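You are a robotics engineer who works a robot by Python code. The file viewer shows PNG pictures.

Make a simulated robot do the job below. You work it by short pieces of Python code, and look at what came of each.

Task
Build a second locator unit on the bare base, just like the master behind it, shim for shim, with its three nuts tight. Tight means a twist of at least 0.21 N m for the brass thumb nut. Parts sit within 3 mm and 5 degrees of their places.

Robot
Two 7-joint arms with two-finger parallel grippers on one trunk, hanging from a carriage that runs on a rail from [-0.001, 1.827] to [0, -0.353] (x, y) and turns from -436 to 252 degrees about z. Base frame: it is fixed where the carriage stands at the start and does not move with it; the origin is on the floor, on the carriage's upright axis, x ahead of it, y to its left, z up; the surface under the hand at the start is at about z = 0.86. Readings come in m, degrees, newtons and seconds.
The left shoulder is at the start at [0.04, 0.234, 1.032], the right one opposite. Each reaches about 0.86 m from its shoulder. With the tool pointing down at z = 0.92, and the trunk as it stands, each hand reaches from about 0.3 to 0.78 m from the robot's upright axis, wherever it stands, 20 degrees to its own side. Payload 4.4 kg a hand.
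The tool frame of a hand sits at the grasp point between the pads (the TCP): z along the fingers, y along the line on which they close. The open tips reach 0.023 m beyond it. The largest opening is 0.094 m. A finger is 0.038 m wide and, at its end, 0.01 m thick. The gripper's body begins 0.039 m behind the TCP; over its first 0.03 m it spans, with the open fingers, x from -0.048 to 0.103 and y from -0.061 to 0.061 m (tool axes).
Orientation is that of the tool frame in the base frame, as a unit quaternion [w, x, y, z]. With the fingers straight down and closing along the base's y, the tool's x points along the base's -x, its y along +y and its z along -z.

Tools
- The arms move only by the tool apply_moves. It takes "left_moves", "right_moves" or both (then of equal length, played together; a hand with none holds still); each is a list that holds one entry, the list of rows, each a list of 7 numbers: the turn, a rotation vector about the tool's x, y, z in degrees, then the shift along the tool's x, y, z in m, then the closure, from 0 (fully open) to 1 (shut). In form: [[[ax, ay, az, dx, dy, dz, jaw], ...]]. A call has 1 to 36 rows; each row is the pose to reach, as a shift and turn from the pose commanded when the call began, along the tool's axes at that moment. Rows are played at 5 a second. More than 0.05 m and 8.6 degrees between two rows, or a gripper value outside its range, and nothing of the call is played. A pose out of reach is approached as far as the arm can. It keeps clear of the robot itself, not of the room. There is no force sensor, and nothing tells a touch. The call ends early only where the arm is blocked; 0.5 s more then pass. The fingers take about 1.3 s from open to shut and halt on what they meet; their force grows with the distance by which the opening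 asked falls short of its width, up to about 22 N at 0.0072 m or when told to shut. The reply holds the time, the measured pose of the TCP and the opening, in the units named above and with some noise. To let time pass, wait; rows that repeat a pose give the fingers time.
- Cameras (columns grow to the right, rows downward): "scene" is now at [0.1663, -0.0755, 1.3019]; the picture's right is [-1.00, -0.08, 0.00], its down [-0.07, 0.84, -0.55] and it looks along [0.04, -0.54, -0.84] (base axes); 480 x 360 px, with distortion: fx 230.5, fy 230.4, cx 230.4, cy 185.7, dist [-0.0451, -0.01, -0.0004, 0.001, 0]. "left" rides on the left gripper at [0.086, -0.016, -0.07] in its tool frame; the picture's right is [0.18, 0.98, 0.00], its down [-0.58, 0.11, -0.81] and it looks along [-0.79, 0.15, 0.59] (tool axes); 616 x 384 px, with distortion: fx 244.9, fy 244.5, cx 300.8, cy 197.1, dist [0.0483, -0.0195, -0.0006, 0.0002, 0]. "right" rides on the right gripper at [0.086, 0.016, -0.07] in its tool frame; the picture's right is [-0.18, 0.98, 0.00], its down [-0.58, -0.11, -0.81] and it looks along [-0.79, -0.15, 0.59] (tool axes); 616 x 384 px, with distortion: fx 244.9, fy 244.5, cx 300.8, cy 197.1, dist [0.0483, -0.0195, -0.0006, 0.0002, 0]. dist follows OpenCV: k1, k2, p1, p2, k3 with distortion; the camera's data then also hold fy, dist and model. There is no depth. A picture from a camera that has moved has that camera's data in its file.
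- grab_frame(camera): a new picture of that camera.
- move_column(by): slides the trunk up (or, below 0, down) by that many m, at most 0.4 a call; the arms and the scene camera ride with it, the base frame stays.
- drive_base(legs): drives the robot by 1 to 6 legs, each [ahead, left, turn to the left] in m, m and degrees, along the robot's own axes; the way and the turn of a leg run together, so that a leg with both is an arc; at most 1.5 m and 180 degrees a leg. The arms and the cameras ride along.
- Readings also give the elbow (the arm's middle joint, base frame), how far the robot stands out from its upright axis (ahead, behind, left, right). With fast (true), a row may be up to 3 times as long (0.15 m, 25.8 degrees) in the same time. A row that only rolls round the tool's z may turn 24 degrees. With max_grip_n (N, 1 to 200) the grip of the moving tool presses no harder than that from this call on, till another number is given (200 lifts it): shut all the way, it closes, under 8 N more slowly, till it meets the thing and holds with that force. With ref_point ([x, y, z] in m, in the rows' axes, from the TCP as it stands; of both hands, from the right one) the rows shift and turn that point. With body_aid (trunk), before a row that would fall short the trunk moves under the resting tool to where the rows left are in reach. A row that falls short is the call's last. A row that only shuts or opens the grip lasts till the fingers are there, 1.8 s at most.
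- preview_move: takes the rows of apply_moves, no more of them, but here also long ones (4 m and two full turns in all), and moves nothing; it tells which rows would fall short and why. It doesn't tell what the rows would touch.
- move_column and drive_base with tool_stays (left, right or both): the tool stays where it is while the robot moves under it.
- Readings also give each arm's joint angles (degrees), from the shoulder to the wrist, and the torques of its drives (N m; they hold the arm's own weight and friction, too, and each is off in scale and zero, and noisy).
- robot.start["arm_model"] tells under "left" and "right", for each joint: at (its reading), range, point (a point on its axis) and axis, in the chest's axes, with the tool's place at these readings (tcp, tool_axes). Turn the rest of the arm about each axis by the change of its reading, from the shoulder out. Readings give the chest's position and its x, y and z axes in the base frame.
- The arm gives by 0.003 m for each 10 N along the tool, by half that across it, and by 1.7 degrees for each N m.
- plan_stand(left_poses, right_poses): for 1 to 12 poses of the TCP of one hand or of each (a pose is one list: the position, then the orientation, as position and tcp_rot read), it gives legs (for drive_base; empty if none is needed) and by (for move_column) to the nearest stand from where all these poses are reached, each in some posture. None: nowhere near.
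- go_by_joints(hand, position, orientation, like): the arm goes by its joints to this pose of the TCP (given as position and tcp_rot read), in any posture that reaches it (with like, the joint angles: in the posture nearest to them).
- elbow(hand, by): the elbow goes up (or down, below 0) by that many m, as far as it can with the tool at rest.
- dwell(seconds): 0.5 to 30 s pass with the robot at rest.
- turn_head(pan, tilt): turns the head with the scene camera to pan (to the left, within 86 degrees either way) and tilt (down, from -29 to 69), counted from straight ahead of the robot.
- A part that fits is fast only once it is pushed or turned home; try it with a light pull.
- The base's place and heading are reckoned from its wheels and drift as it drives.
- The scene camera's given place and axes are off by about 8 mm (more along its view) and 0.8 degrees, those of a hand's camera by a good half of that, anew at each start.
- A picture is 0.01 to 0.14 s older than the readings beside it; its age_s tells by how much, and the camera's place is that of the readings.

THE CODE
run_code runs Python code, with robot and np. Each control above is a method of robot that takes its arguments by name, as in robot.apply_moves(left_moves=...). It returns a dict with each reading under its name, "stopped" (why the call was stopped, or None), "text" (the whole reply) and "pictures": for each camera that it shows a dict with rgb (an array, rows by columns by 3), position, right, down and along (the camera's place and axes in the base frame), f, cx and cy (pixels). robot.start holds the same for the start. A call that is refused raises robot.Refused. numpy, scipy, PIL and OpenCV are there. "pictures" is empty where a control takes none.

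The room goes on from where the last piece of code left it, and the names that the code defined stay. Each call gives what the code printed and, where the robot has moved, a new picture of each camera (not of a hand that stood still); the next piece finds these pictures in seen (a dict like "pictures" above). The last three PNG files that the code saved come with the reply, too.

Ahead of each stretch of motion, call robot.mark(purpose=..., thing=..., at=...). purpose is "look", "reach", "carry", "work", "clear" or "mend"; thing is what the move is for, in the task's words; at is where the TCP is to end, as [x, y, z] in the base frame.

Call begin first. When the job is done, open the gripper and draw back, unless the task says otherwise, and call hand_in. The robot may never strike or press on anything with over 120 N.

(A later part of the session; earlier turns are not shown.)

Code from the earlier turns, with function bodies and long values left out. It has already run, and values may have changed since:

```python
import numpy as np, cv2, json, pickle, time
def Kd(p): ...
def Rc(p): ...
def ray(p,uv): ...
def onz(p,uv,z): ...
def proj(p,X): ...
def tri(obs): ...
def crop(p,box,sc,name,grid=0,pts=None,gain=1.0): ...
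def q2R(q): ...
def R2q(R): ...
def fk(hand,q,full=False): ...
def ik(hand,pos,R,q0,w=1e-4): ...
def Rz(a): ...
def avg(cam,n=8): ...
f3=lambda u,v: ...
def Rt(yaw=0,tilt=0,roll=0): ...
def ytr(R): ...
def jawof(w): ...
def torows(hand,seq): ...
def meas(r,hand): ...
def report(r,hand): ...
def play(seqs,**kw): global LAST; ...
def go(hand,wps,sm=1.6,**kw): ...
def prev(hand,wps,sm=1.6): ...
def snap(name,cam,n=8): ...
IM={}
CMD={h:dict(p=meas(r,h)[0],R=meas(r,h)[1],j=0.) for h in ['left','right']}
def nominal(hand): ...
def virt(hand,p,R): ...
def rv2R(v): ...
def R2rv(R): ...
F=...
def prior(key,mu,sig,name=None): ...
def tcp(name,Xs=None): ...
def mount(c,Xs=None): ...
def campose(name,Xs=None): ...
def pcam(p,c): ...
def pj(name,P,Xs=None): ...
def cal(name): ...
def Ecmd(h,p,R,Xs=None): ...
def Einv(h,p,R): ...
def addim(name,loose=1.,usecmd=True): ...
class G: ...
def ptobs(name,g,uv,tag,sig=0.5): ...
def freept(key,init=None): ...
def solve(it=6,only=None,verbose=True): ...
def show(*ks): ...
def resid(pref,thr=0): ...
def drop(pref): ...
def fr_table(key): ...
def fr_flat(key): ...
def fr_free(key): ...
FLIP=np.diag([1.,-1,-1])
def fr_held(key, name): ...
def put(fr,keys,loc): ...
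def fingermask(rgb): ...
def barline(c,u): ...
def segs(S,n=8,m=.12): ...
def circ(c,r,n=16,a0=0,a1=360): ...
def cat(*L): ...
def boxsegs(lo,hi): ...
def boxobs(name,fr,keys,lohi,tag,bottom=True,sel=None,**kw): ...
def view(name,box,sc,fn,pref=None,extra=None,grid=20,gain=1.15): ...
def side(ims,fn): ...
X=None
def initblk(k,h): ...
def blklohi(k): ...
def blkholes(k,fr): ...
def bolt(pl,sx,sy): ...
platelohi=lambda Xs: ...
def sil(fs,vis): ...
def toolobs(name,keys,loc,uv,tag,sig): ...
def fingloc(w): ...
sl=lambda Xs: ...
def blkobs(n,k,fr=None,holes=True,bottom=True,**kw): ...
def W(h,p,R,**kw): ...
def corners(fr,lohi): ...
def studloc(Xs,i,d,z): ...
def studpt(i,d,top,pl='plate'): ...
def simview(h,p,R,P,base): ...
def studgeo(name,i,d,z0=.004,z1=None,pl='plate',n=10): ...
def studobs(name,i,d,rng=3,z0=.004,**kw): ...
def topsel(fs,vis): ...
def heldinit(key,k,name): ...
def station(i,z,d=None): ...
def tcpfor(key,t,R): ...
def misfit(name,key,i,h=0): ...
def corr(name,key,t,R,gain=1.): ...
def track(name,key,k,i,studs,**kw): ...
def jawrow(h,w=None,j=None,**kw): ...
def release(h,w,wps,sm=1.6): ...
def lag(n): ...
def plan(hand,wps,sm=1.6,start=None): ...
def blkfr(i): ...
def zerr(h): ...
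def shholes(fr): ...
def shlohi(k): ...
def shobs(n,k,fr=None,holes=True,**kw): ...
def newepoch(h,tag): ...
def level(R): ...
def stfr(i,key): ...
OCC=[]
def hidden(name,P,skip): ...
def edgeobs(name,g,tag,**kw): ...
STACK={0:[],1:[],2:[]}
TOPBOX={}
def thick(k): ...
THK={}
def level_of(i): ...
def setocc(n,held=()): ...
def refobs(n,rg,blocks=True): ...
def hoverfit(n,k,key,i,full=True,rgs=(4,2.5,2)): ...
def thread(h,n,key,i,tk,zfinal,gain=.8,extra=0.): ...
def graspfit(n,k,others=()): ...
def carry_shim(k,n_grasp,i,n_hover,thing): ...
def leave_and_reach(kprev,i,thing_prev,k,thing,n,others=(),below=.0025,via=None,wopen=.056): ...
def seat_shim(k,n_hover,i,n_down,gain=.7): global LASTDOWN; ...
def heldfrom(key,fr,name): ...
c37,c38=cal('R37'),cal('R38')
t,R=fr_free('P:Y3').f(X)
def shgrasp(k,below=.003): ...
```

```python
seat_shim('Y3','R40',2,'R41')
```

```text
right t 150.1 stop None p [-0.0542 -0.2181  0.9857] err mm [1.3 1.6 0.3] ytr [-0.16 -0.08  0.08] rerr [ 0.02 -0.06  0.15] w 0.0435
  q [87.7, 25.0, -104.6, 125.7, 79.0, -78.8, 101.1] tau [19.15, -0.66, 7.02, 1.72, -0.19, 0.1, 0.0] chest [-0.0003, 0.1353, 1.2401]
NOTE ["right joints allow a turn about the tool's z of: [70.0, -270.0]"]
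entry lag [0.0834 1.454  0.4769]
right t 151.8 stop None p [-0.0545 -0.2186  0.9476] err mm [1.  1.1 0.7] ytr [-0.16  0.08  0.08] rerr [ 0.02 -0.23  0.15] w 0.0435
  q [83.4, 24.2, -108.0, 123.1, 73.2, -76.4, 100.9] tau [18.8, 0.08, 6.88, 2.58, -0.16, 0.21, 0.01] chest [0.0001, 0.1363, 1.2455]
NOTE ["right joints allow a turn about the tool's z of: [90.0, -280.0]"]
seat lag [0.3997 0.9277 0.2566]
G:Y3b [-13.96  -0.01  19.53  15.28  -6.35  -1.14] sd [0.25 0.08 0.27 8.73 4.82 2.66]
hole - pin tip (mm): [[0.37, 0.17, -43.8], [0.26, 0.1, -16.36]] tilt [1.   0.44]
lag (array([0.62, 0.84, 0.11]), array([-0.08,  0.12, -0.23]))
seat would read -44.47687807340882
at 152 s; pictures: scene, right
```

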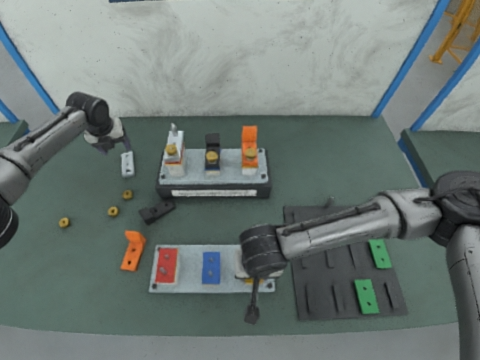

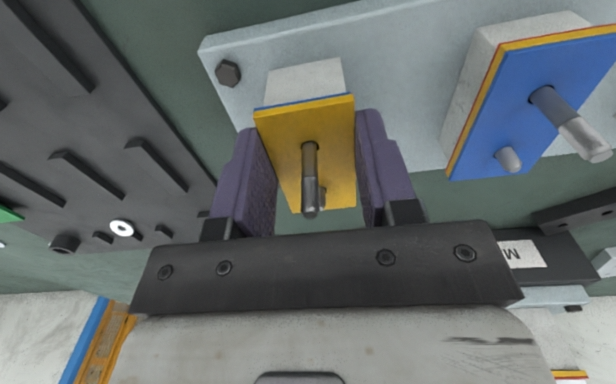

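```python
STACK[2].append('Y3');c=CMD['right'];up=np.r_[c['p'][:2],X['P:plate'][2]+X['hS'][2]+.033]
robot.mark(purpose="clear",thing="yellow shim",at=up.tolist())
release('right',.056,[dict(p=up,v=.03)])
snap('R42','right',12)
pre=np.array([-.311,-.335,.955])
robot.mark(purpose="reach",thing="washer",at=pre.tolist())
go('right',[dict(p=[-.14,-.255,1.0],v=.045),W('right',pre,Rt(0),w=.042,v=.04)])
n='R43';snap(n,'right',16);addim(n);snap('S43','scene');snap('L43','left',16)
crop(IM[n],(60,0,460,230),4,'a.png',grid=10,gain=1.4);crop(IM['L43'],(200,0,400,230),5,'b.png',grid=10,gain=1.3)
```

```text
right t 153.7 stop None p [-0.0552 -0.2187  1.    ] err mm [0.3 1.  0.3] ytr [-0.16  0.08  0.08] rerr [ 0.02 -0.23  0.15] w 0.0567
  q [89.2, 25.1, -104.1, 126.2, 80.8, -78.9, 101.1] tau [18.63, -0.43, 6.87, 1.05, 0.03, -0.01, -0.06] chest [-0.0007, 0.1337, 1.243]
NOTE ["right joints allow a turn about the tool's z of: [70.0, -270.0]"]
right t 156.0 stop None p [-0.3116 -0.3342  0.9565] err mm [0.5 1.  1.3] ytr [-0.16 -0.    0.  ] rerr [-0.06 -0.15  0.09] w 0.0424
  q [88.5, 56.9, -108.6, 109.2, 82.4, -71.5, 52.6] tau [17.79, -0.35, 7.58, 1.01, -0.14, -0.01, 0.05] chest [-0.0005, 0.1354, 1.2411]
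NOTE ["right joints allow a turn about the tool's z of: [120.0, -220.0]"]
at 156 s; pictures: scene, right, a.png, b.png
```

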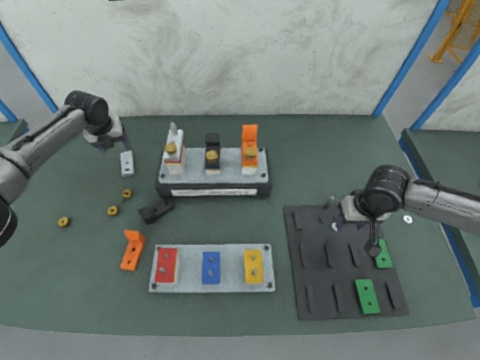

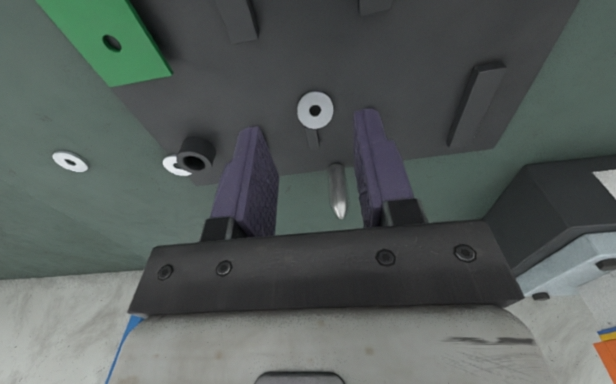

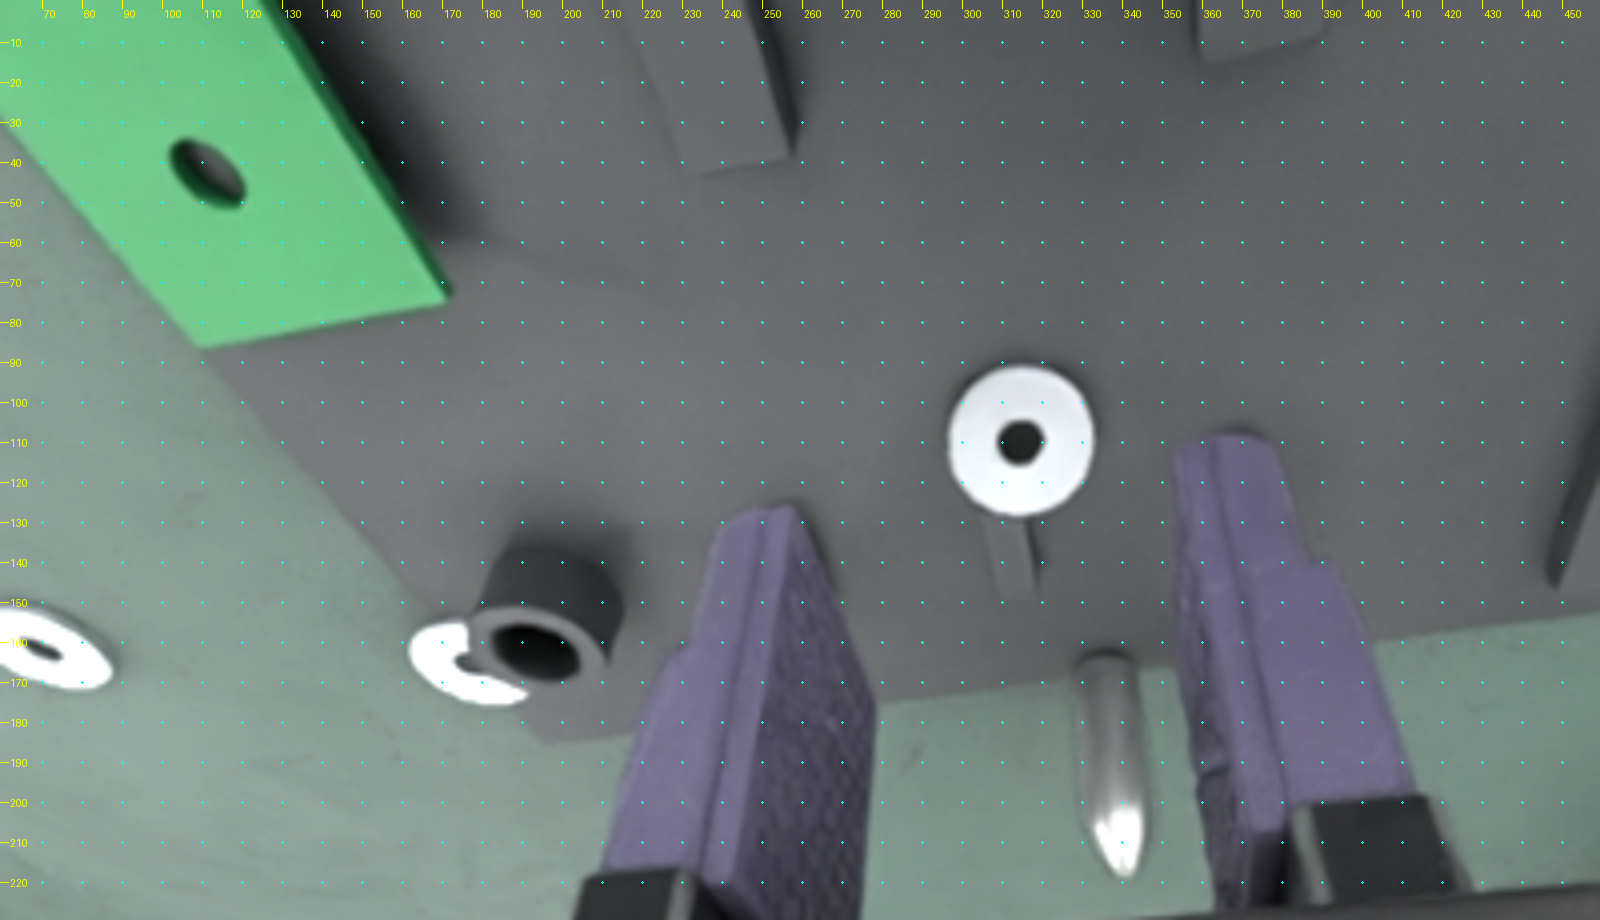

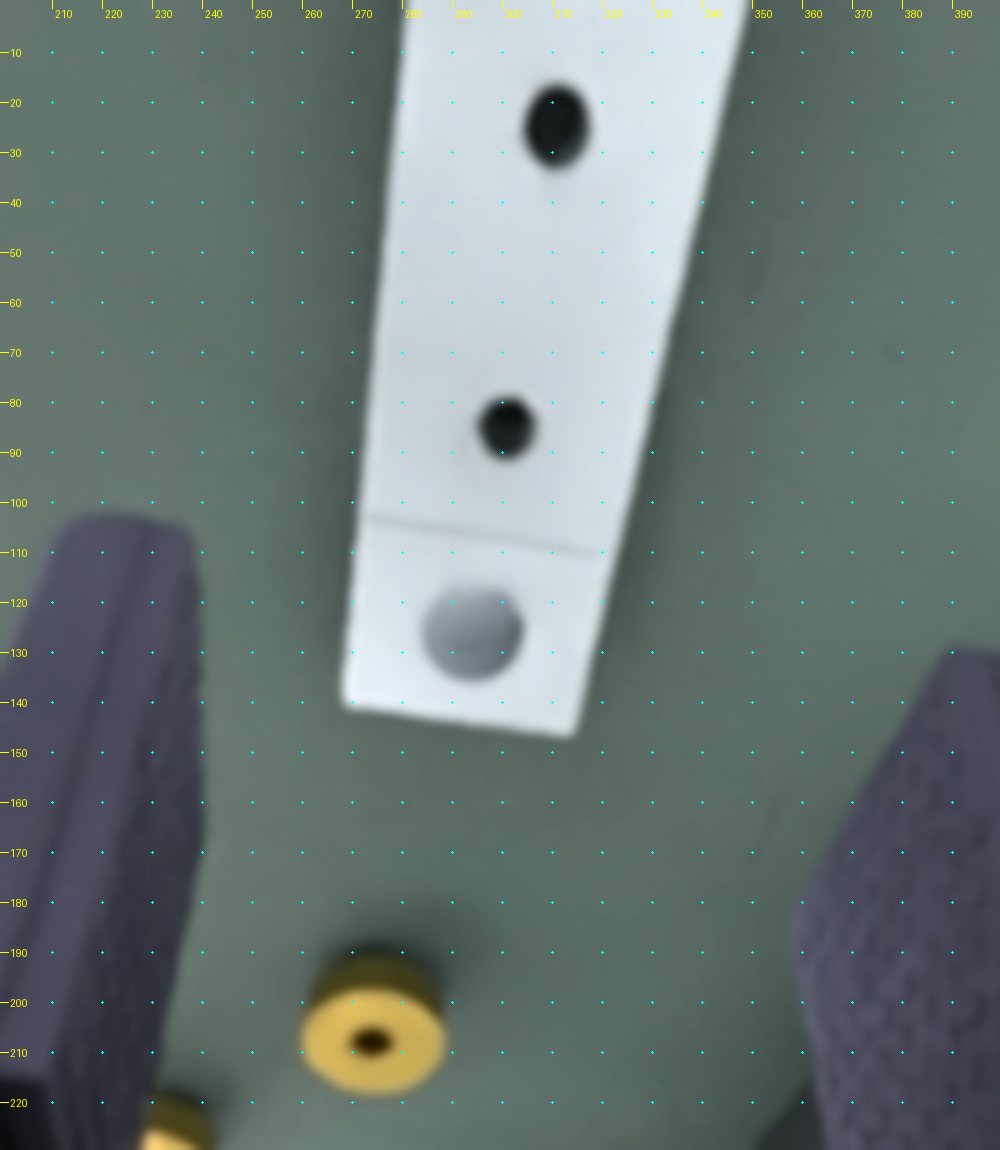

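```python
addim('L43');del F['cmd:L43']
prior('dH',[.036,.064,.040,.014,.049,.0085],[.002,.005,.001,.002,.004,.002])   # front, rear, width, height, big hole x, big hole r
prior('dK',[.036,.066,.040,.014,.036,.03],[.002,.008,.001,.002,.006,.008])   # front, rear, width, plate height, pad front, pad height
prior('dO',[.036,.05,.040,.014,.036],[.002,.008,.001,.002,.006])
def topholes(fr,d): return put(fr,['dB',d],lambda Xs:[[Xs['dB'][2]/2,0,Xs[d][3]],[-Xs['dB'][2]/2,0,Xs[d][3]]])
def inittop(k,n,uv):
    a,b=onz(cal(n),uv,.8735);d=a-b;X['P:'+k]=np.array([*((a+b)/2)[:2],np.arctan2(d[1],d[0])]);prior('P:'+k,X['P:'+k].copy(),[.01,.01,.2])
TP=dict(holder=('dH',dict(L43=[(310.8,24.3),(300.7,84.8)],L4=[(496.2,187.8),(470.5,185.7)],S1=[(98,108),(98.3,116)],L1=[(465.5,153),(472,141)])),
 black=('dK',dict(L1=[(454.5,56.3),(479.3,45.5)],S1=[(144.5,161.8),(130.3,169.5)],L16=[(441,213.5),(468.5,207.5)])),
 orange=('dO',dict(R22=[(471.2,45.7),(449,90.5)],L10=[(465.5,145.8),(428.8,176.8)],S1=[(88.2,235),(96,218.2)],L8=[(420,71.5),(396.8,103.2)])))
for k,(d,o) in TP.items():
    n0=list(o)[0];inittop(k,n0,o[n0])
    for n,uv in o.items(): ptobs(n,topholes(fr_table('P:'+k),d),uv,'h'+k,sig=.6)
ptobs('L43',put(fr_table('P:holder'),['dH'],lambda Xs:[-Xs['dH'][4],0,Xs['dH'][3]]),(293.7,126),'big',sig=.6)
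ptobs('L43',put(fr_table('P:holder'),['dH'],lambda Xs:[[-Xs['dH'][1],s*Xs['dH'][2]/2,Xs['dH'][3]] for s in(1,-1)]),[(267.7,140.6),(314.6,146.8)],'cor',sig=.8)
solve(4,verbose=False)
def toplohi(d,rear=1): return lambda Xs:(np.array([-Xs[d][rear],-Xs[d][2]/2,0]),np.array([Xs[d][0],Xs[d][2]/2,Xs[d][3]]))
def topobs(n,k,fr=None,holes=True,**kw):
    d=TP[k][0];fr=fr or fr_table('P:'+k)
    if k=='holder': boxobs(n,fr,[d],toplohi(d),k,sel=sil,**kw)
    else: boxobs(n,fr,[d],lambda Xs:(np.array([-.034,-Xs[d][2]/2,0]),np.array([Xs[d][0],Xs[d][2]/2,Xs[d][3]])),k,sel=lambda fs,vis:sil(fs,vis) and (0,0) not in fs,**kw)
    if holes: edgeobs(n,put(fr,['dB',d],lambda Xs:cat(*[circ([s*Xs['dB'][2]/2,0,Xs[d][3]],Xs['dB'][3],12) for s in(-1,1)])),k+'h',rng=min(kw.get('rng',2),2.),neff=10,mask=kw.get('mask'))
for rg in [3,2]:
    for k,ns in dict(holder=['L43','L19','L4','L5'],black=['L1','L16','R28','R34'],orange=['R22','R23','R25','L8','L9','L10']).items():
        for n in ns: topobs(n,k,rng=rg,holes=n in('L43','L19','R22','R23','R25','L10','L8'))
    solve(3,verbose=False)
show('dH','dK','dO','ZT','P:holder','P:black','P:orange');resid('ed:L43');resid('ed:R22:o');resid('ed:R28:bla');resid('ed:L16:bla');resid('ed:L1:bla')
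side([view('R28',(400,140,600,280),4,None,pref='black',grid=10),view('L16',(400,140,600,280),4,None,pref='black',grid=10)],'a.png')
side([view('R23',(390,20,590,230),4,None,pref='orange',grid=10),view('L10',(390,80,590,290),4,None,pref='orange',grid=10)],'b.png')
```

```text
dH [36.01 65.99 40.04 14.91 49.88  8.5 ] sd [0.39 0.16 0.12 0.2  0.53 2.  ]
dK [34.83 66.   39.77 16.09 36.   30.  ] sd [0.41 8.   0.47 0.29 6.   8.  ]
dO [35.61 50.   39.58 15.53 36.  ] sd [0.08 8.   0.12 0.13 6.  ]
ZT [859.58] sd [0.29]
P:holder [  364.9   -609.58 -1288.56] sd [0.22 0.25 1.83]
P:black [  212.26  -419.94 -2488.17] sd [0.41 0.38 6.63]
P:orange [ 274.67 -271.97 1422.36] sd [0.14 0.17 2.07]
ed:L43:holder ('n', 24, 'rms', 0.09, 'med', 0.07)
ed:L43:holderh ('n', 24, 'rms', 0.15, 'med', 0.13)
ed:R22:orange ('n', 32, 'rms', 0.15, 'med', 0.08)
ed:R22:orangeh ('n', 24, 'rms', 0.23, 'med', 0.13)
ed:R28:black ('n', 29, 'rms', 0.2, 'med', 0.13)
ed:L16:black ('n', 16, 'rms', 0.38, 'med', 0.08)
ed:L1:black ('n', 28, 'rms', 1.13, 'med', 0.47)
at 156 s; pictures: a.png, b.png
```

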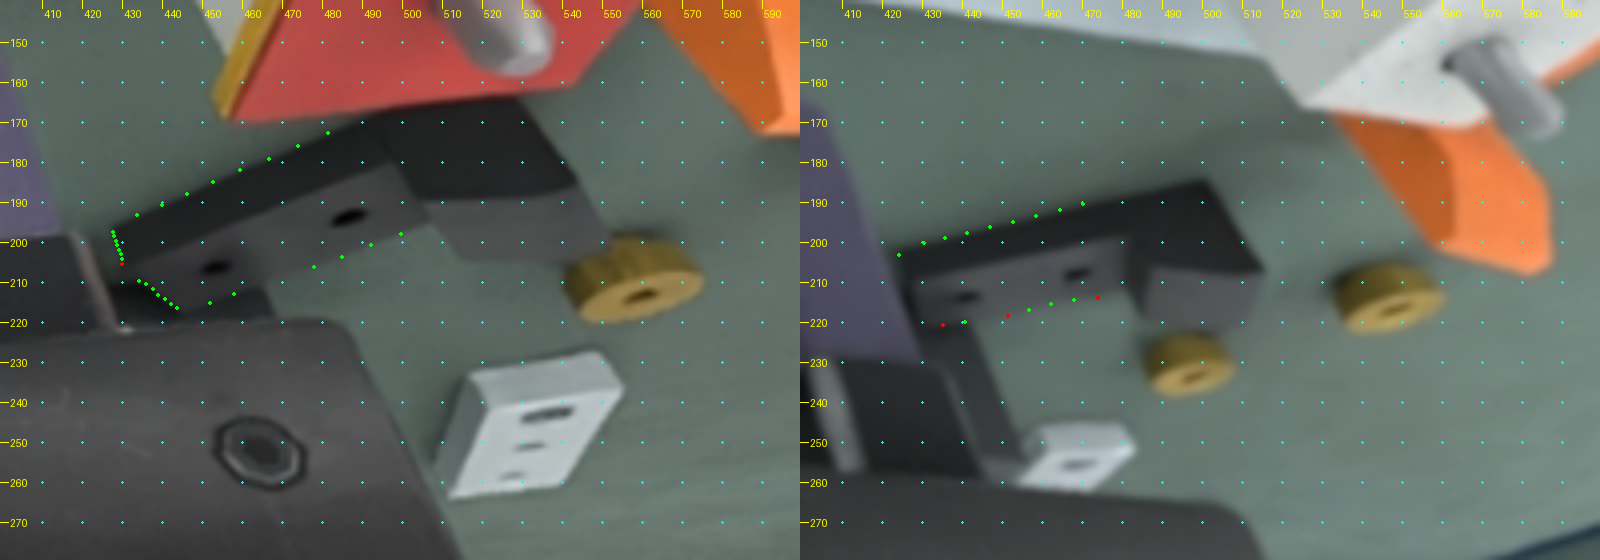

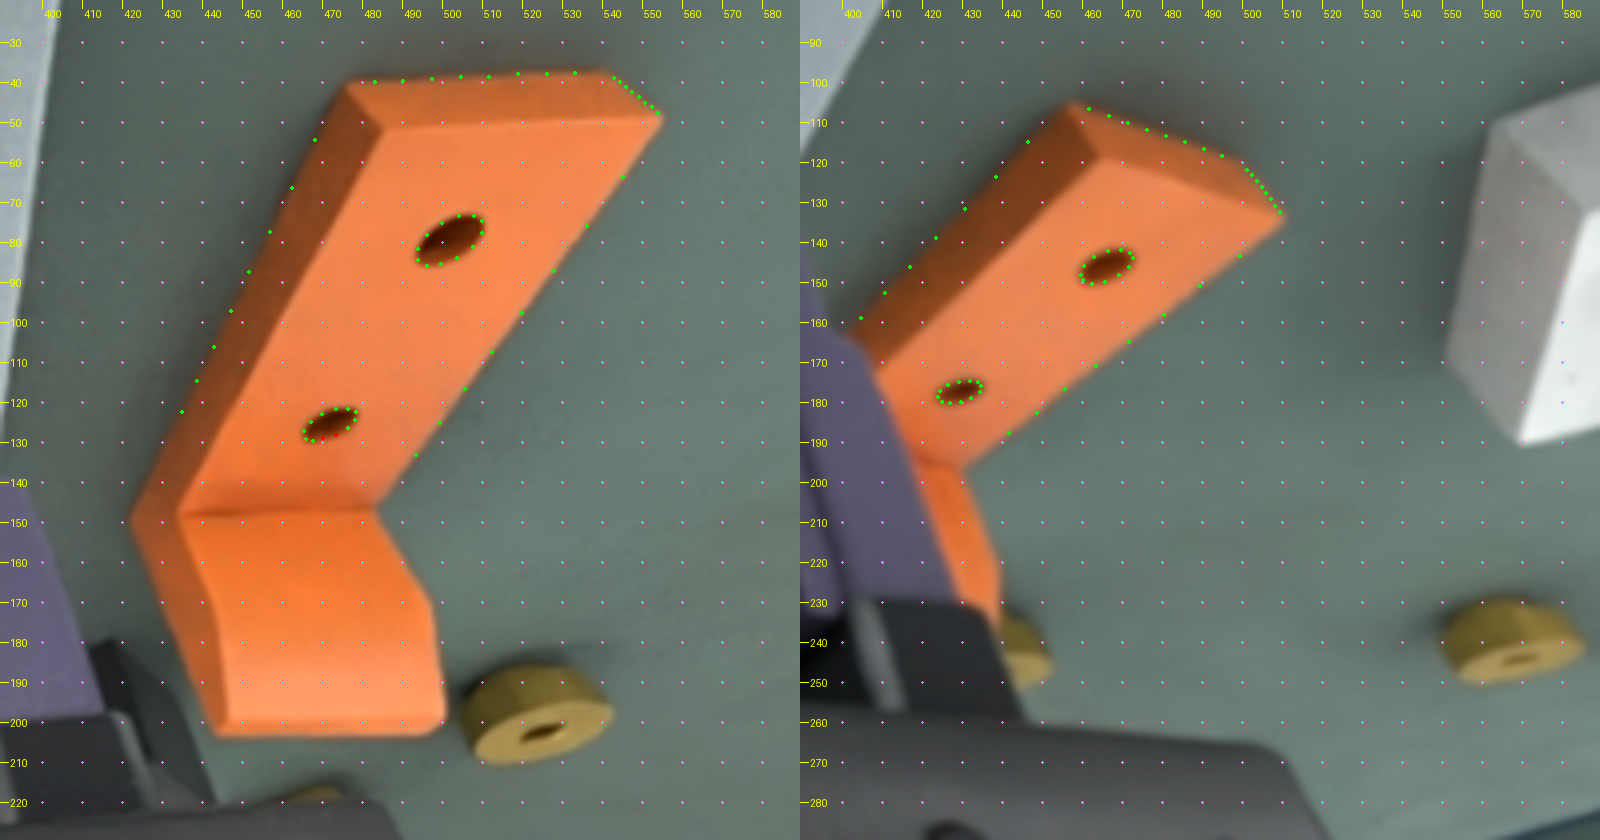

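```python
drop('ed:L1:black')
def onplane(n,uv,fr,ax,val):
    t,R=fr.f(X);p=cal(n);o=(p['position']-t)@R;d=ray(p,uv)@R;return o+d*((val-o[ax])/d[:,ax])[:,None]
fo=fr_table('P:orange');fk_=fr_table('P:black')
print(onplane('R23',[(433.5,148),(443.5,173),(446,199.5),(443.5,203),(422,149)],fo,1,.02),onplane('R23',[(482.5,146),(497,170),(501,198)],fo,1,-.02))
print(onplane('R28',[(498,180),(506,189.5),(544,186)],fk_,1,-.02),onplane('L16',[(480,197.5),(487,207),(515,207),(500.5,184)],fk_,1,-.02))
t,R=fr_table('P:holder').f(X);yH=np.degrees(X['P:holder'][2])-90
for tilt,s in [(-12,-.012),(-9,-.012),(-6,-.012)]:
    RH=Rt(yH,tilt);g=t+R@[s,0,0]+[0,0,.003+.023*np.cos(np.radians(tilt))+.019*abs(np.sin(np.radians(tilt)))]+RH[:,2]*np.array([-.012,-.012,0])
    print(tilt,g);prev('left',[W('left',g+[0,0,.03],RH),W('left',g,RH,v=.02)])
print(corners(fk_,lambda Xs:(np.array([-.066,-.02,0]),np.array([.036,.02,0])))[::2])
print('plinth',onz(cal('S1'),[(138.5,156.5),(280,155)],.8596),onz(cal('L1'),[(265,39),(453,71)],.8596))
```

```text
[[-0.0394  0.02    0.0158]
 [-0.0406  0.02    0.0428]
 [-0.0503  0.02    0.0614]
 [-0.0548  0.02    0.0615]
 [-0.0544  0.02    0.0009]] [[-0.04   -0.02    0.0144]
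 [-0.0403 -0.02    0.0412]
 [-0.0501 -0.02    0.0608]]
[[-0.0352 -0.02    0.0168]
 [-0.0367 -0.02    0.0304]
 [-0.0621 -0.02    0.0409]] [[-0.0321 -0.02    0.0147]
 [-0.0339 -0.02    0.0315]
 [-0.0611 -0.02    0.0398]
 [-0.0612 -0.02    0.0011]]
-12 [ 0.3609 -0.5957  0.889 ]
5 rows every row is in reach
-9 [ 0.361  -0.5963  0.8883]
5 rows every row is in reach
-6 [ 0.3612 -0.5969  0.8874]
5 rows left hand would fall short: row 4, 5 (row 4: the arm is stretched; short by 0.016 m and 0.0 degrees; the last pose is in reach with the trunk moved by -0.05 m; with body_aid the robot looks for a place from which the rows are in reach)
[[ 0.2525 -0.3639  0.8596]
 [ 0.2768 -0.3957  0.8596]
 [ 0.1715 -0.4259  0.8596]
 [ 0.1958 -0.4577  0.8596]]
plinth [[ 0.2245 -0.4602  0.8596]
 [-0.1212 -0.461   0.8596]] [[-0.1213 -0.4613  0.8596]
 [ 0.2217 -0.4596  0.8596]]
at 156 s; pictures: scene
```

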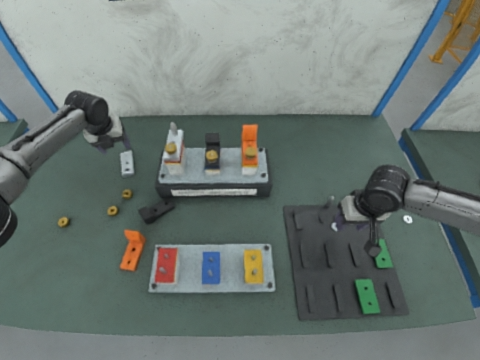

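```python
t,R=fr_table('P:holder').f(X);tilt=-11;RH=Rt(yH,tilt);a=np.radians(abs(tilt))
g=t+R@[-.012-.004,0,0]+[0,0,.0025+.023*np.cos(a)+.019*np.sin(a)];print(g)
robot.mark(purpose="reach",thing="grey pin holder",at=g.tolist())
r=go('left',[W('left',g+[0,0,.03],RH,v=.03),W('left',g,RH,v=.015)])
n='L44';snap(n,'left',16);addim(n)
for rg in [4,2]:
    setocc(n);topobs(n,'holder',rng=rg);OCC.clear();solve(3,verbose=False)
resid('ed:'+n);print(lag(n));show('dH','E:left');t,R=tcp(n);a_,b_=fr_table('P:holder').f(X);print('in tool',R.T@(a_-t)*1000,np.degrees(R2rv(R.T@b_@FLIP)))
```

```text
[ 0.3604 -0.5942  0.8883]
left t 157.6 stop None p [ 0.3575 -0.594   0.8893] err mm [-3.1  0.1  1.3] ytr [-163.99  -10.97   -0.07] rerr [-0.09  0.01  0.23] w 0.0619
  q [73.9, 24.4, -91.5, 29.3, 85.3, -63.1, -156.0] tau [25.22, 1.53, 3.91, -1.12, -0.19, 0.28, -0.04] chest [-0.0005, 0.1353, 1.2411]
NOTE ["left joints allow a turn about the tool's z of: [10.0, -330.0]"]
ed:L44:holder ('n', 45, 'rms', 0.47, 'med', 0.13)
ed:L44:holderh ('n', 24, 'rms', 0.23, 'med', 0.15)
(array([-0.24,  0.11,  0.04]), array([-0.01,  0.01, -0.  ]))
dH [35.97 65.91 39.88 15.12 49.81  8.5 ] sd [0.13 0.15 0.1  0.19 0.53 2.  ]
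E:left [-0.79  0.85  0.09 -1.23  0.17 -2.82] sd [0.65 0.72 0.73 1.82 1.73 1.91]
in tool [10.6611 -1.6743 31.406 ] [  0.072  -11.0313  -0.0325]
at 158 s; pictures: scene, left
```

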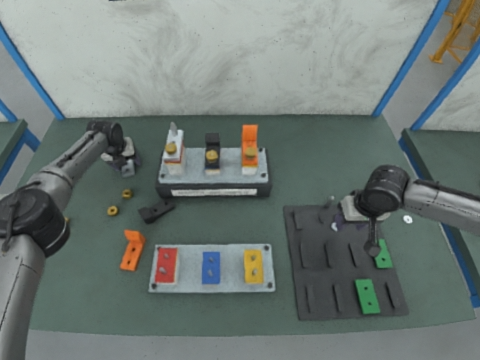

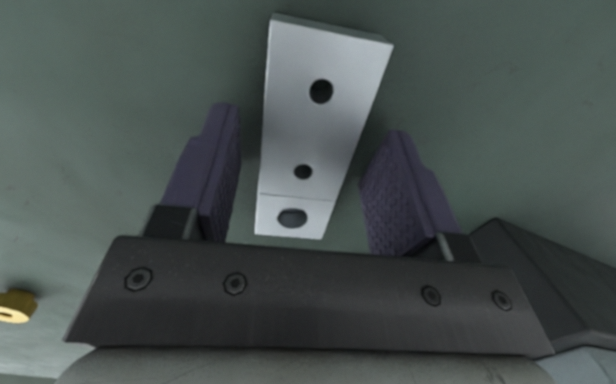

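```python
def heldtop(k,n):
    key='G:'+k;t,R=tcp(n);a,b=fr_table('P:'+k).f(X);Rg=R.T@b@FLIP;rev=Rg[0,0]<0
    # closing centres the part and squares it to the pads
    pitch=np.arctan2(-Rg[2,0],abs(Rg[0,0]))*(-1 if rev else 1);Rg=rv2R([0,pitch,0])@(Rz(180) if rev else np.eye(3))
    o=R.T@(a-t);o[1]=0;REV[key]=rev;X[key]=np.r_[o,0,pitch,0];prior(key,X[key].copy(),[.001,.0003,.001,.006,.015,.004])
REV={}
def fr_held(key,name):
    Z=Rz(180) if REV.get(key) else np.eye(3)
    def f(Xs):
        a=Xs[key];t,R=tcp(name,Xs);return t+R@a[:3],R@rv2R(a[3:])@Z@FLIP
    return G([key,'T:'+name],f)
def tcpfor(key,t,R):
    Z=Rz(180) if REV.get(key) else np.eye(3);a=X[key];Rg=rv2R(a[3:])@Z@FLIP;Rt_=R@Rg.T;return t-Rt_@a[:3],Rt_
def tophover(n,k,i,key=None,full=True,holes=True,mask=None):
    key=key or 'G:'+k;d=TP[k][0]
    for rg in (4,2.5,2):
        fr=fr_held(key,n);setocc(n,[(k,fr,lambda Xs:(np.array([-.066,-.02,0]),np.array([.036,.02,.016])))]+[(k+'x',fr,(lambda b:lambda Xs:(np.array(b[0]),np.array(b[1])))(b)) for b in XB[k]]);refobs(n,rg)
        OCC[:]=[o for o in OCC if o[0] in('finger',k+'x') or (o[0].startswith('stud') and not holes)]
        OCC[:]=[(o[0],o[1],o[2],o[3],o[4],-.001 if o[0]=='finger' else o[5]) for o in OCC]
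        topobs(n,k,fr=fr,rng=rg,holes=holes,mask=mask);OCC.clear()
        solve(3,only=None if full and rg==2 else ['T:'+n,key],verbose=False)
    show(key);misfit(n,key,i,0);print('lag',lag(n));resid('ed:'+n,.55)
XB=dict(holder=[],orange=[([-.055,-.02,.016],[-.04,.02,.0615])],black=[([-.062,-.02,.016],[-.035,.02,.04])])
r=jawrow('left',j=1.)
heldtop('holder','L44');show('G:holder')
pT,RT=tcpfor('G:holder',*station(0,X['hS'][0]+.0045));c=CMD['left'];print(pT,ytr(RT))
wp=[dict(p=c['p']+[0,.004,.03],v=.02),dict(p=[.345,-.45,.99],R=Rt(-115,-11),v=.04),dict(p=[.27,-.30,1.04],R=Rt(-45,-11)),W('left',pT+[0,0,.022],RT,v=.03),W('left',pT,RT,v=.012)]
prev('left',wp)
robot.mark(purpose="carry",thing="grey pin holder",at=(pT-[0,0,.046]).tolist())
go('left',wp);n='L45';snap(n,'left',16);addim(n);tophover(n,'holder',0)
view(n,(0,0,616,260),2.6,'a.png',extra=[studpt(0,0,1).f(X)[0]])
```

```text
left t 158.5 stop None p [ 0.3593 -0.5939  0.8892] err mm [-1.3  0.2  1.2] ytr [-163.83  -10.9     0.01] rerr [ 0.02 -0.06  0.08] w 0.0396
  q [73.9, 24.4, -91.5, 29.3, 85.3, -63.1, -156.0] tau [25.2, 1.93, 4.0, -0.64, -0.13, 0.44, 0.03] chest [-0.0004, 0.1353, 1.2411]
NOTE ["left joints allow a turn about the tool's z of: [10.0, -330.0]"]
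G:holder [  10.66    0.     31.41    0.   -192.53    0.  ] sd [ 0.  0.  0.  0. -0.  0.]
[ 0.1555 -0.2488  1.0185] [  0.0634 -11.0313  -0.    ]
27 rows every row is in reach
left t 164.2 stop None p [ 0.1541 -0.249   1.0198] err mm [-2.1  0.3  1.3] ytr [  0.02 -10.87  -0.16] rerr [-0.19 -0.23  0.21] w 0.0396
  q [84.9, 45.0, -93.7, 124.7, 93.6, -87.8, 80.7] tau [18.55, -0.02, 9.02, 0.45, 0.25, 0.01, -0.05] chest [-0.0004, 0.1352, 1.2321]
NOTE ["left joints allow a turn about the tool's z of: [250.0, -90.0]"]
G:holder [  10.31    0.12   31.49   -3.36 -196.96    4.28] sd [0.19 0.09 0.32 4.6  3.1  1.98]
hole - pin tip (mm): [[0.09, -0.45, 4.93], [-0.04, -0.54, 29.4]] tilt [-0.24  0.41]
lag (array([-0.02, -0.04,  0.45]), array([-0.15, -0.06,  0.05]))
ed:L45:stud10 ('n', 14, 'rms', 0.84, 'med', 0.24)
ed:L45:stud11 [-1.85 -1.79 -1.59 -1.24 -0.74 -0.27  1.75  1.76  1.58  1.14  0.65  0.35]
at 164 s; pictures: scene, left, a.png
```

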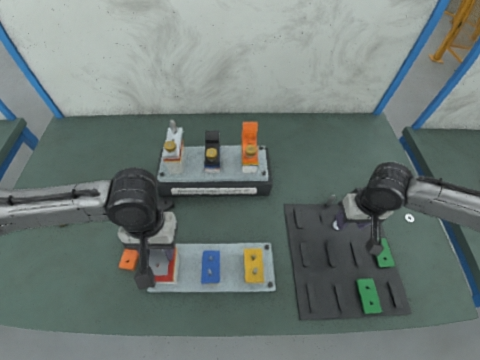

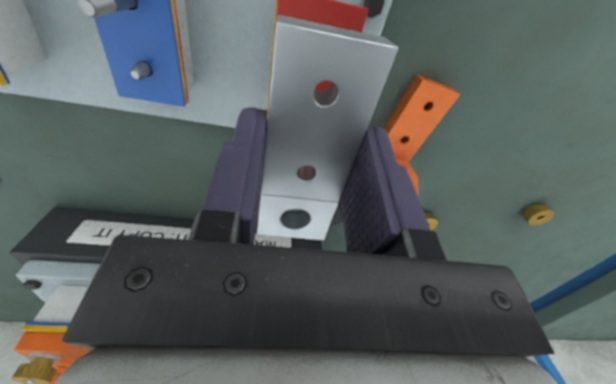

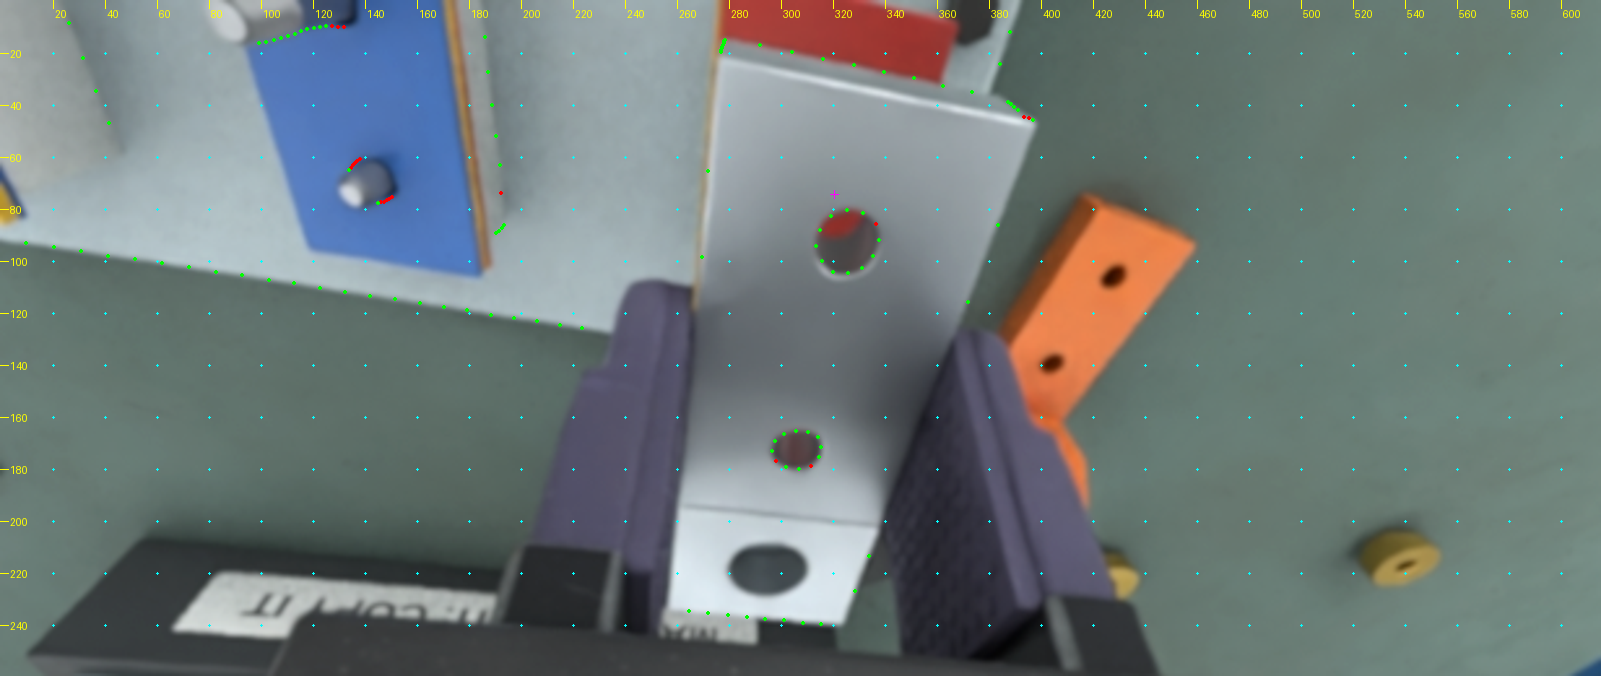

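```python
drop('ed:L45:stud11');solve(2,verbose=False);misfit('L45','G:holder',0,0)
def seat_top(k,n_hover,i,n_down,gain=.8,mask=None):
    key='G:'+k;ok=thread('left',n_hover,key,i,0.,level_of(i)+.001,gain=gain)
    snap(n_down,'left',12);addim(n_down,usecmd=False);k2=key+'b';REV[k2]=REV[key]
    X[k2]=X[key].copy();prior(k2,X[key].copy(),[.001,.0003,.001,.006,.02,.004])
    tophover(n_down,k,i,key=k2,full=False,holes=False,mask=mask);print('seat would read',(level_of(i)+.001-X['hS'][i])*1000);drop('ed:'+n_down);return ok
seat_top('holder','L45',0,'L46')
```

```text
hole - pin tip (mm): [[0.1, -0.45, 4.94], [-0.03, -0.53, 29.41]] tilt [-0.24  0.41]
left t 165.5 stop None p [ 0.1543 -0.25    1.008 ] err mm [-1.8 -1.1 -0. ] ytr [  0.02 -10.87  -0.16] rerr [-0.19 -0.23  0.21] w 0.0396
  q [83.8, 44.8, -94.3, 124.4, 92.1, -87.1, 80.6] tau [18.33, 0.12, 9.03, 0.28, 0.32, 0.0, -0.08] chest [-0.0004, 0.1354, 1.2321]
NOTE ["left joints allow a turn about the tool's z of: [250.0, -90.0]"]
entry lag [-0.6918 -0.0022 -0.6856]
left t 166.9 stop None p [ 0.1553 -0.2486  0.9758] err mm [-0.8  0.3  2.3] ytr [  0.18 -11.03  -0.18] rerr [-0.18 -0.07  0.05] w 0.0396
  q [80.4, 44.4, -96.1, 122.9, 88.1, -85.0, 79.7] tau [16.34, 0.96, 7.74, 0.65, 0.0, 0.11, -0.01] chest [-0.0001, 0.1352, 1.2322]
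NOTE ["left joints allow a turn about the tool's z of: [250.0, -90.0]"]
seat lag [ 0.0911 -0.0416  1.2916]
G:holderb [  10.58    0.02   30.76   -3.02 -185.97    3.99] sd [0.1  0.08 0.24 4.77 4.35 2.06]
hole - pin tip (mm): [[-0.46, -0.19, -37.76], [-0.55, -0.27, -13.77]] tilt [-0.33 -0.36]
lag (array([-0.42, -0.27,  1.68]), array([-0.01, -0.18,  0.08]))
ed:L46:stud10 ('n', 20, 'rms', 0.63, 'med', 0.43)
ed:L46:stud11 [-2.43 -2.27 -1.88 -1.35 -0.77 -0.37  1.42  1.47  1.11  0.71  0.35  0.12]
ed:L46:blkC [-0.48 -1.02 -0.21 -0.01 -0.83 -0.07  0.16 -0.9  -0.71]
seat would read -40.024739906291686
at 167 s; pictures: scene, left
```

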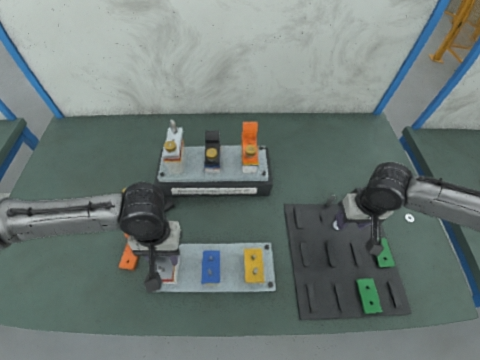

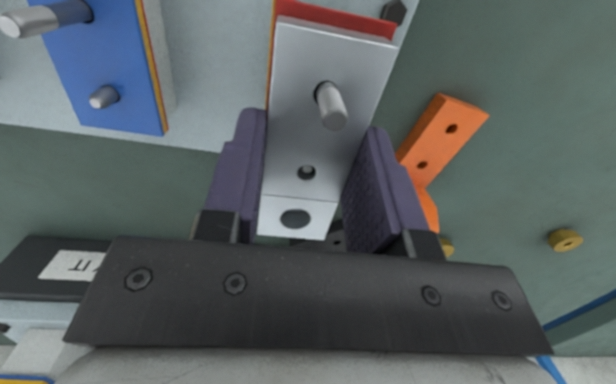

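```python
THK.update(holder=.0155,orange=.016,black=.016,W1=.002,W2=.002,W3=.002)
def clear_left(i,thing,w=.062,extra=.012):
    c=CMD['left'];up=np.r_[c['p'][:2],X['P:plate'][2]+X['hS'][i]+.026+extra]
    robot.mark(purpose="clear",thing=thing,at=up.tolist());release('left',w,[dict(p=up,v=.03)]);return up
up=clear_left(0,'grey pin holder');STACK[0].append('holder');TOPBOX[0]=[([-.066,-.02,.065],[-.036,.02,.081])]
snap('L47','left',12)
t,R=fr_table('P:orange').f(X);RO=Rt(np.degrees(X['P:orange'][2])-90);g=t+R@[-.011,0,0]+[0,0,.005+.023];print(g)
robot.mark(purpose="reach",thing="orange guide",at=g.tolist())
r=go('left',[dict(p=[.24,-.27,1.02],R=Rt(-6,-3)),W('left',g+[0,0,.06],RO,v=.035),W('left',g,RO,v=.018)])
n='L48';snap(n,'left',16);addim(n)
for rg in [4,2]:
    setocc(n);topobs(n,'orange',rng=rg);OCC.clear();solve(3,verbose=False)
resid('ed:'+n);print(lag(n));show('dO','E:left');t,R=tcp(n);a_,b_=fr_table('P:orange').f(X);print('in tool',R.T@(a_-t)*1000,np.degrees(R2rv(R.T@b_@FLIP)))
```

```text
left t 169.2 stop None p [ 0.1556 -0.2492  1.0236] err mm [-0.5 -0.3  0.3] ytr [  0.18 -11.03  -0.18] rerr [-0.18 -0.07  0.05] w 0.0619
  q [84.5, 45.0, -92.5, 124.8, 94.1, -88.8, 80.8] tau [17.43, 0.97, 7.81, -0.32, 0.2, -0.11, -0.13] chest [-0.0003, 0.135, 1.2321]
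NOTE ["left joints allow a turn about the tool's z of: [250.0, -90.0]"]
[ 0.273  -0.2829  0.8877]
left t 171.7 stop None p [ 0.2736 -0.2833  0.8872] err mm [-0.2 -0.4 -0.1] ytr [-8.27 -0.34 -0.14] rerr [-0.14  0.26 -0.09] w 0.0619
  q [72.8, 58.9, -100.8, 117.4, 69.7, -72.2, 55.4] tau [14.71, 3.2, 7.31, 1.65, -0.06, -0.05, -0.01] chest [-0.0005, 0.1347, 1.231]
NOTE ["left joints allow a turn about the tool's z of: [230.0, -120.0]"]
ed:L48:orange ('n', 40, 'rms', 0.13, 'med', 0.09)
ed:L48:orangeh ('n', 24, 'rms', 0.59, 'med', 0.15)
(array([ 0.13, -0.57, -0.24]), array([ 0.17, -0.05,  0.27]))
dO [35.6  50.   39.66 15.48 36.  ] sd [0.08 8.   0.09 0.1  6.  ]
E:left [-0.8   0.56  0.29 -0.57 -0.41 -2.78] sd [0.31 0.44 0.4  1.08 1.15 1.35]
in tool [11.6722 -0.2695 27.8482] [ 0.043  -0.228   0.2372]
at 172 s; pictures: scene, left
```

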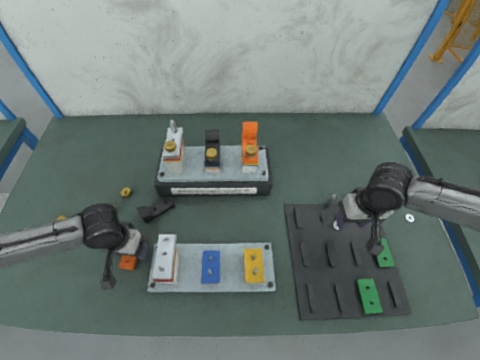

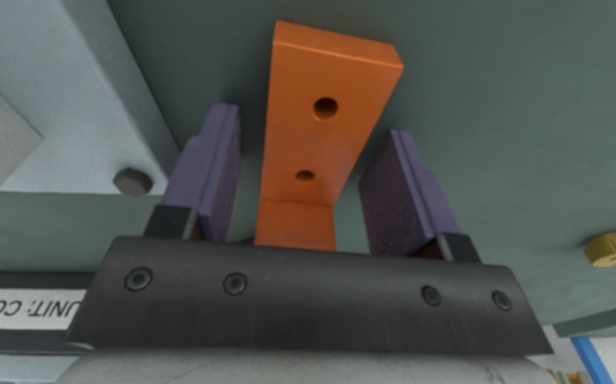

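```python
r=jawrow('left',j=1.)
heldtop('orange','L48');show('G:orange')
pT,RT=tcpfor('G:orange',*station(2,X['hS'][2]+.004));c=CMD['left'];print(pT,ytr(RT))
wp=[dict(p=c['p']+[0,0,.04],v=.025),dict(p=[.255,-.265,1.025],R=Rt(-5),v=.04),dict(p=[.20,-.25,1.036],v=.04),dict(p=[.02,-.244,1.034],R=RT,v=.045),W('left',pT+[0,0,.022],RT,v=.03),W('left',pT,RT,v=.012)]
robot.mark(purpose="carry",thing="orange guide",at=(pT-[0,0,.046]).tolist())
go('left',wp);n='L49';snap(n,'left',16);addim(n);tophover(n,'orange',2)
view(n,(0,0,616,260),2.6,'a.png',extra=[studpt(2,0,1).f(X)[0]])
```

```text
left t 172.6 stop None p [ 0.2734 -0.283   0.8873] err mm [-0.4 -0.1  0. ] ytr [-8.27 -0.34 -0.14] rerr [-0.14  0.26 -0.09] w 0.0397
  q [72.8, 58.9, -100.8, 117.5, 69.7, -72.2, 55.5] tau [14.63, 3.19, 7.45, 1.48, -0.04, 0.0, -0.08] chest [-0.0005, 0.1348, 1.231]
NOTE ["left joints allow a turn about the tool's z of: [230.0, -120.0]"]
G:orange [11.67  0.   27.85  0.   -3.98  0.  ] sd [ 0.  0.  0.  0. -0.  0.]
[-0.0544 -0.2443  0.9985] [ 0.0684 -0.2281 -0.    ]
left t 176.3 stop None p [-0.0538 -0.2453  0.9987] err mm [-0.  -0.3  0.4] ytr [ 0.   -0.57 -0.08] rerr [-0.11  0.31  0.23] w 0.04
  q [80.5, 11.4, -94.7, 110.4, 79.5, -87.1, 100.9] tau [21.38, -1.44, 10.45, 1.09, -0.12, 0.01, -0.02] chest [0.0004, 0.1352, 1.2469]
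NOTE ["left joints allow a turn about the tool's z of: [270.0, -70.0]"]
G:orange [11.42 -0.18 27.93  3.85 -1.29 -0.59] sd [0.18 0.1  0.29 4.62 4.86 2.09]
hole - pin tip (mm): [[0.15, -0.7, 3.73], [0.19, -0.78, 30.61]] tilt [ 0.21 -0.37]
lag (array([ 0.32, -0.33, -0.25]), array([0.17, 0.01, 0.02]))
ed:L49:blkB [ 0.23  0.19 -0.08  0.47  0.49 -1.81]
at 176 s; pictures: scene, left, a.png
```

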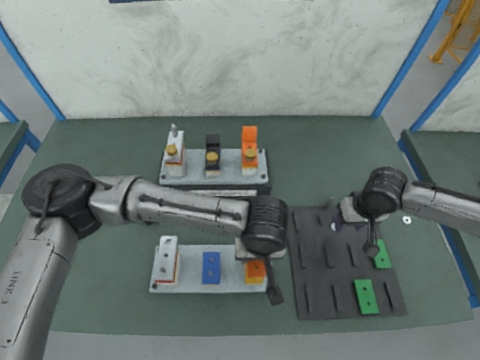

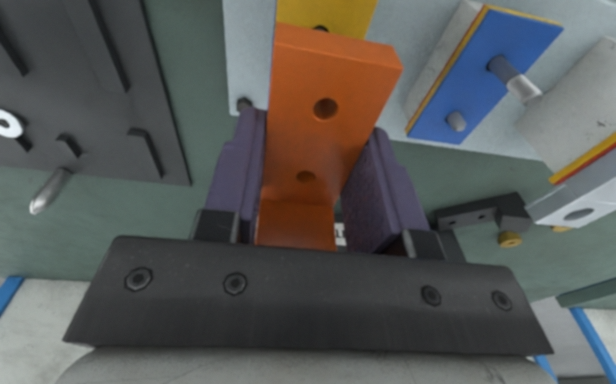

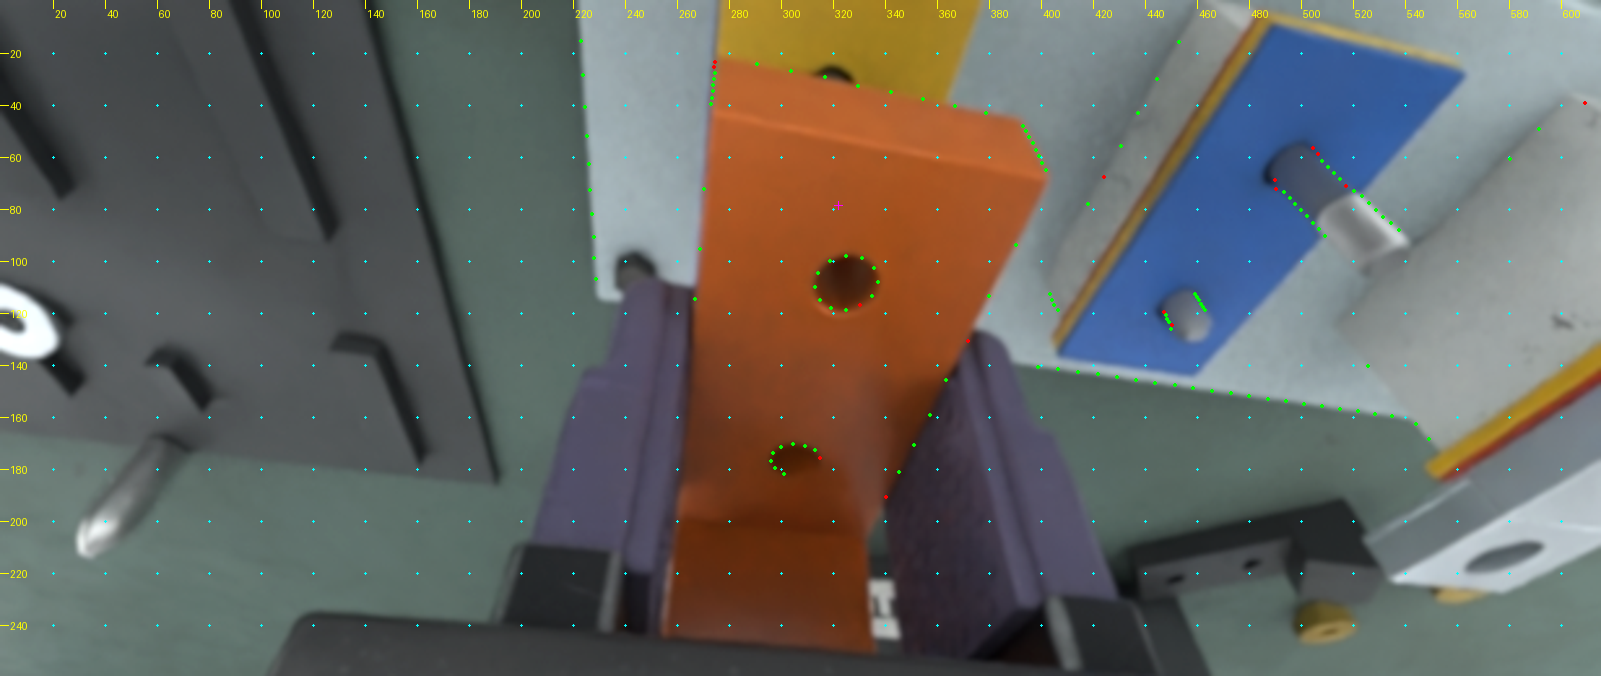

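```python
seat_top('orange','L49',2,'L50')
```

```text
left t 177.8 stop None p [-0.0553 -0.2438  0.9886] err mm [-1.4  0.7 -0.5] ytr [ 0.08 -0.08 -0.08] rerr [-0.1  -0.18  0.15] w 0.04
  q [79.7, 11.3, -95.5, 110.2, 78.1, -86.6, 101.0] tau [21.02, -1.03, 10.81, 0.75, -0.13, 0.03, -0.1] chest [0.0003, 0.1352, 1.2469]
NOTE ["left joints allow a turn about the tool's z of: [270.0, -70.0]"]
entry lag [-0.0423  0.6103 -0.6909]
left t 179.1 stop None p [-0.0553 -0.2448  0.9562] err mm [-1.4 -0.3  2.3] ytr [ 0.08 -0.16 -0.  ] rerr [-0.02 -0.1   0.15] w 0.04
  q [76.7, 11.2, -97.8, 108.6, 74.5, -84.5, 100.2] tau [18.96, -1.55, 8.86, 0.45, -0.26, 0.05, -0.09] chest [0.0004, 0.1351, 1.2471]
NOTE ["left joints allow a turn about the tool's z of: [270.0, -80.0]"]
seat lag [-0.3082  0.0636  1.8345]
G:orangeb [11.38 -0.08 28.1   5.68  8.38  2.02] sd [0.09 0.11 0.23 4.87 8.07 2.71]
hole - pin tip (mm): [[0.17, 0.28, -39.03], [0.14, 0.2, -12.33]] tilt [ 0.22 -0.65]
lag (array([0.25, 0.25, 1.5 ]), array([-0.1 , -0.09,  0.04]))
ed:L50:blkB [ 0.47  0.26 -0.08  0.07  0.99 -0.25 -0.28 -0.2  -1.87  0.8 ]
ed:L50:stud11 [0.1  0.06 0.14 0.25 0.31 0.16 2.36 2.17 1.08 0.44 0.26 0.22]
ed:L50:blkC [1.11 0.48 0.75 0.29 0.23 0.42 0.97 0.33 0.32 0.19 0.54 0.36]
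ed:L50:stud20 ('n', 15, 'rms', 0.87, 'med', 0.7)
seat would read -40.63601716834296
at 179 s; pictures: scene, left
```

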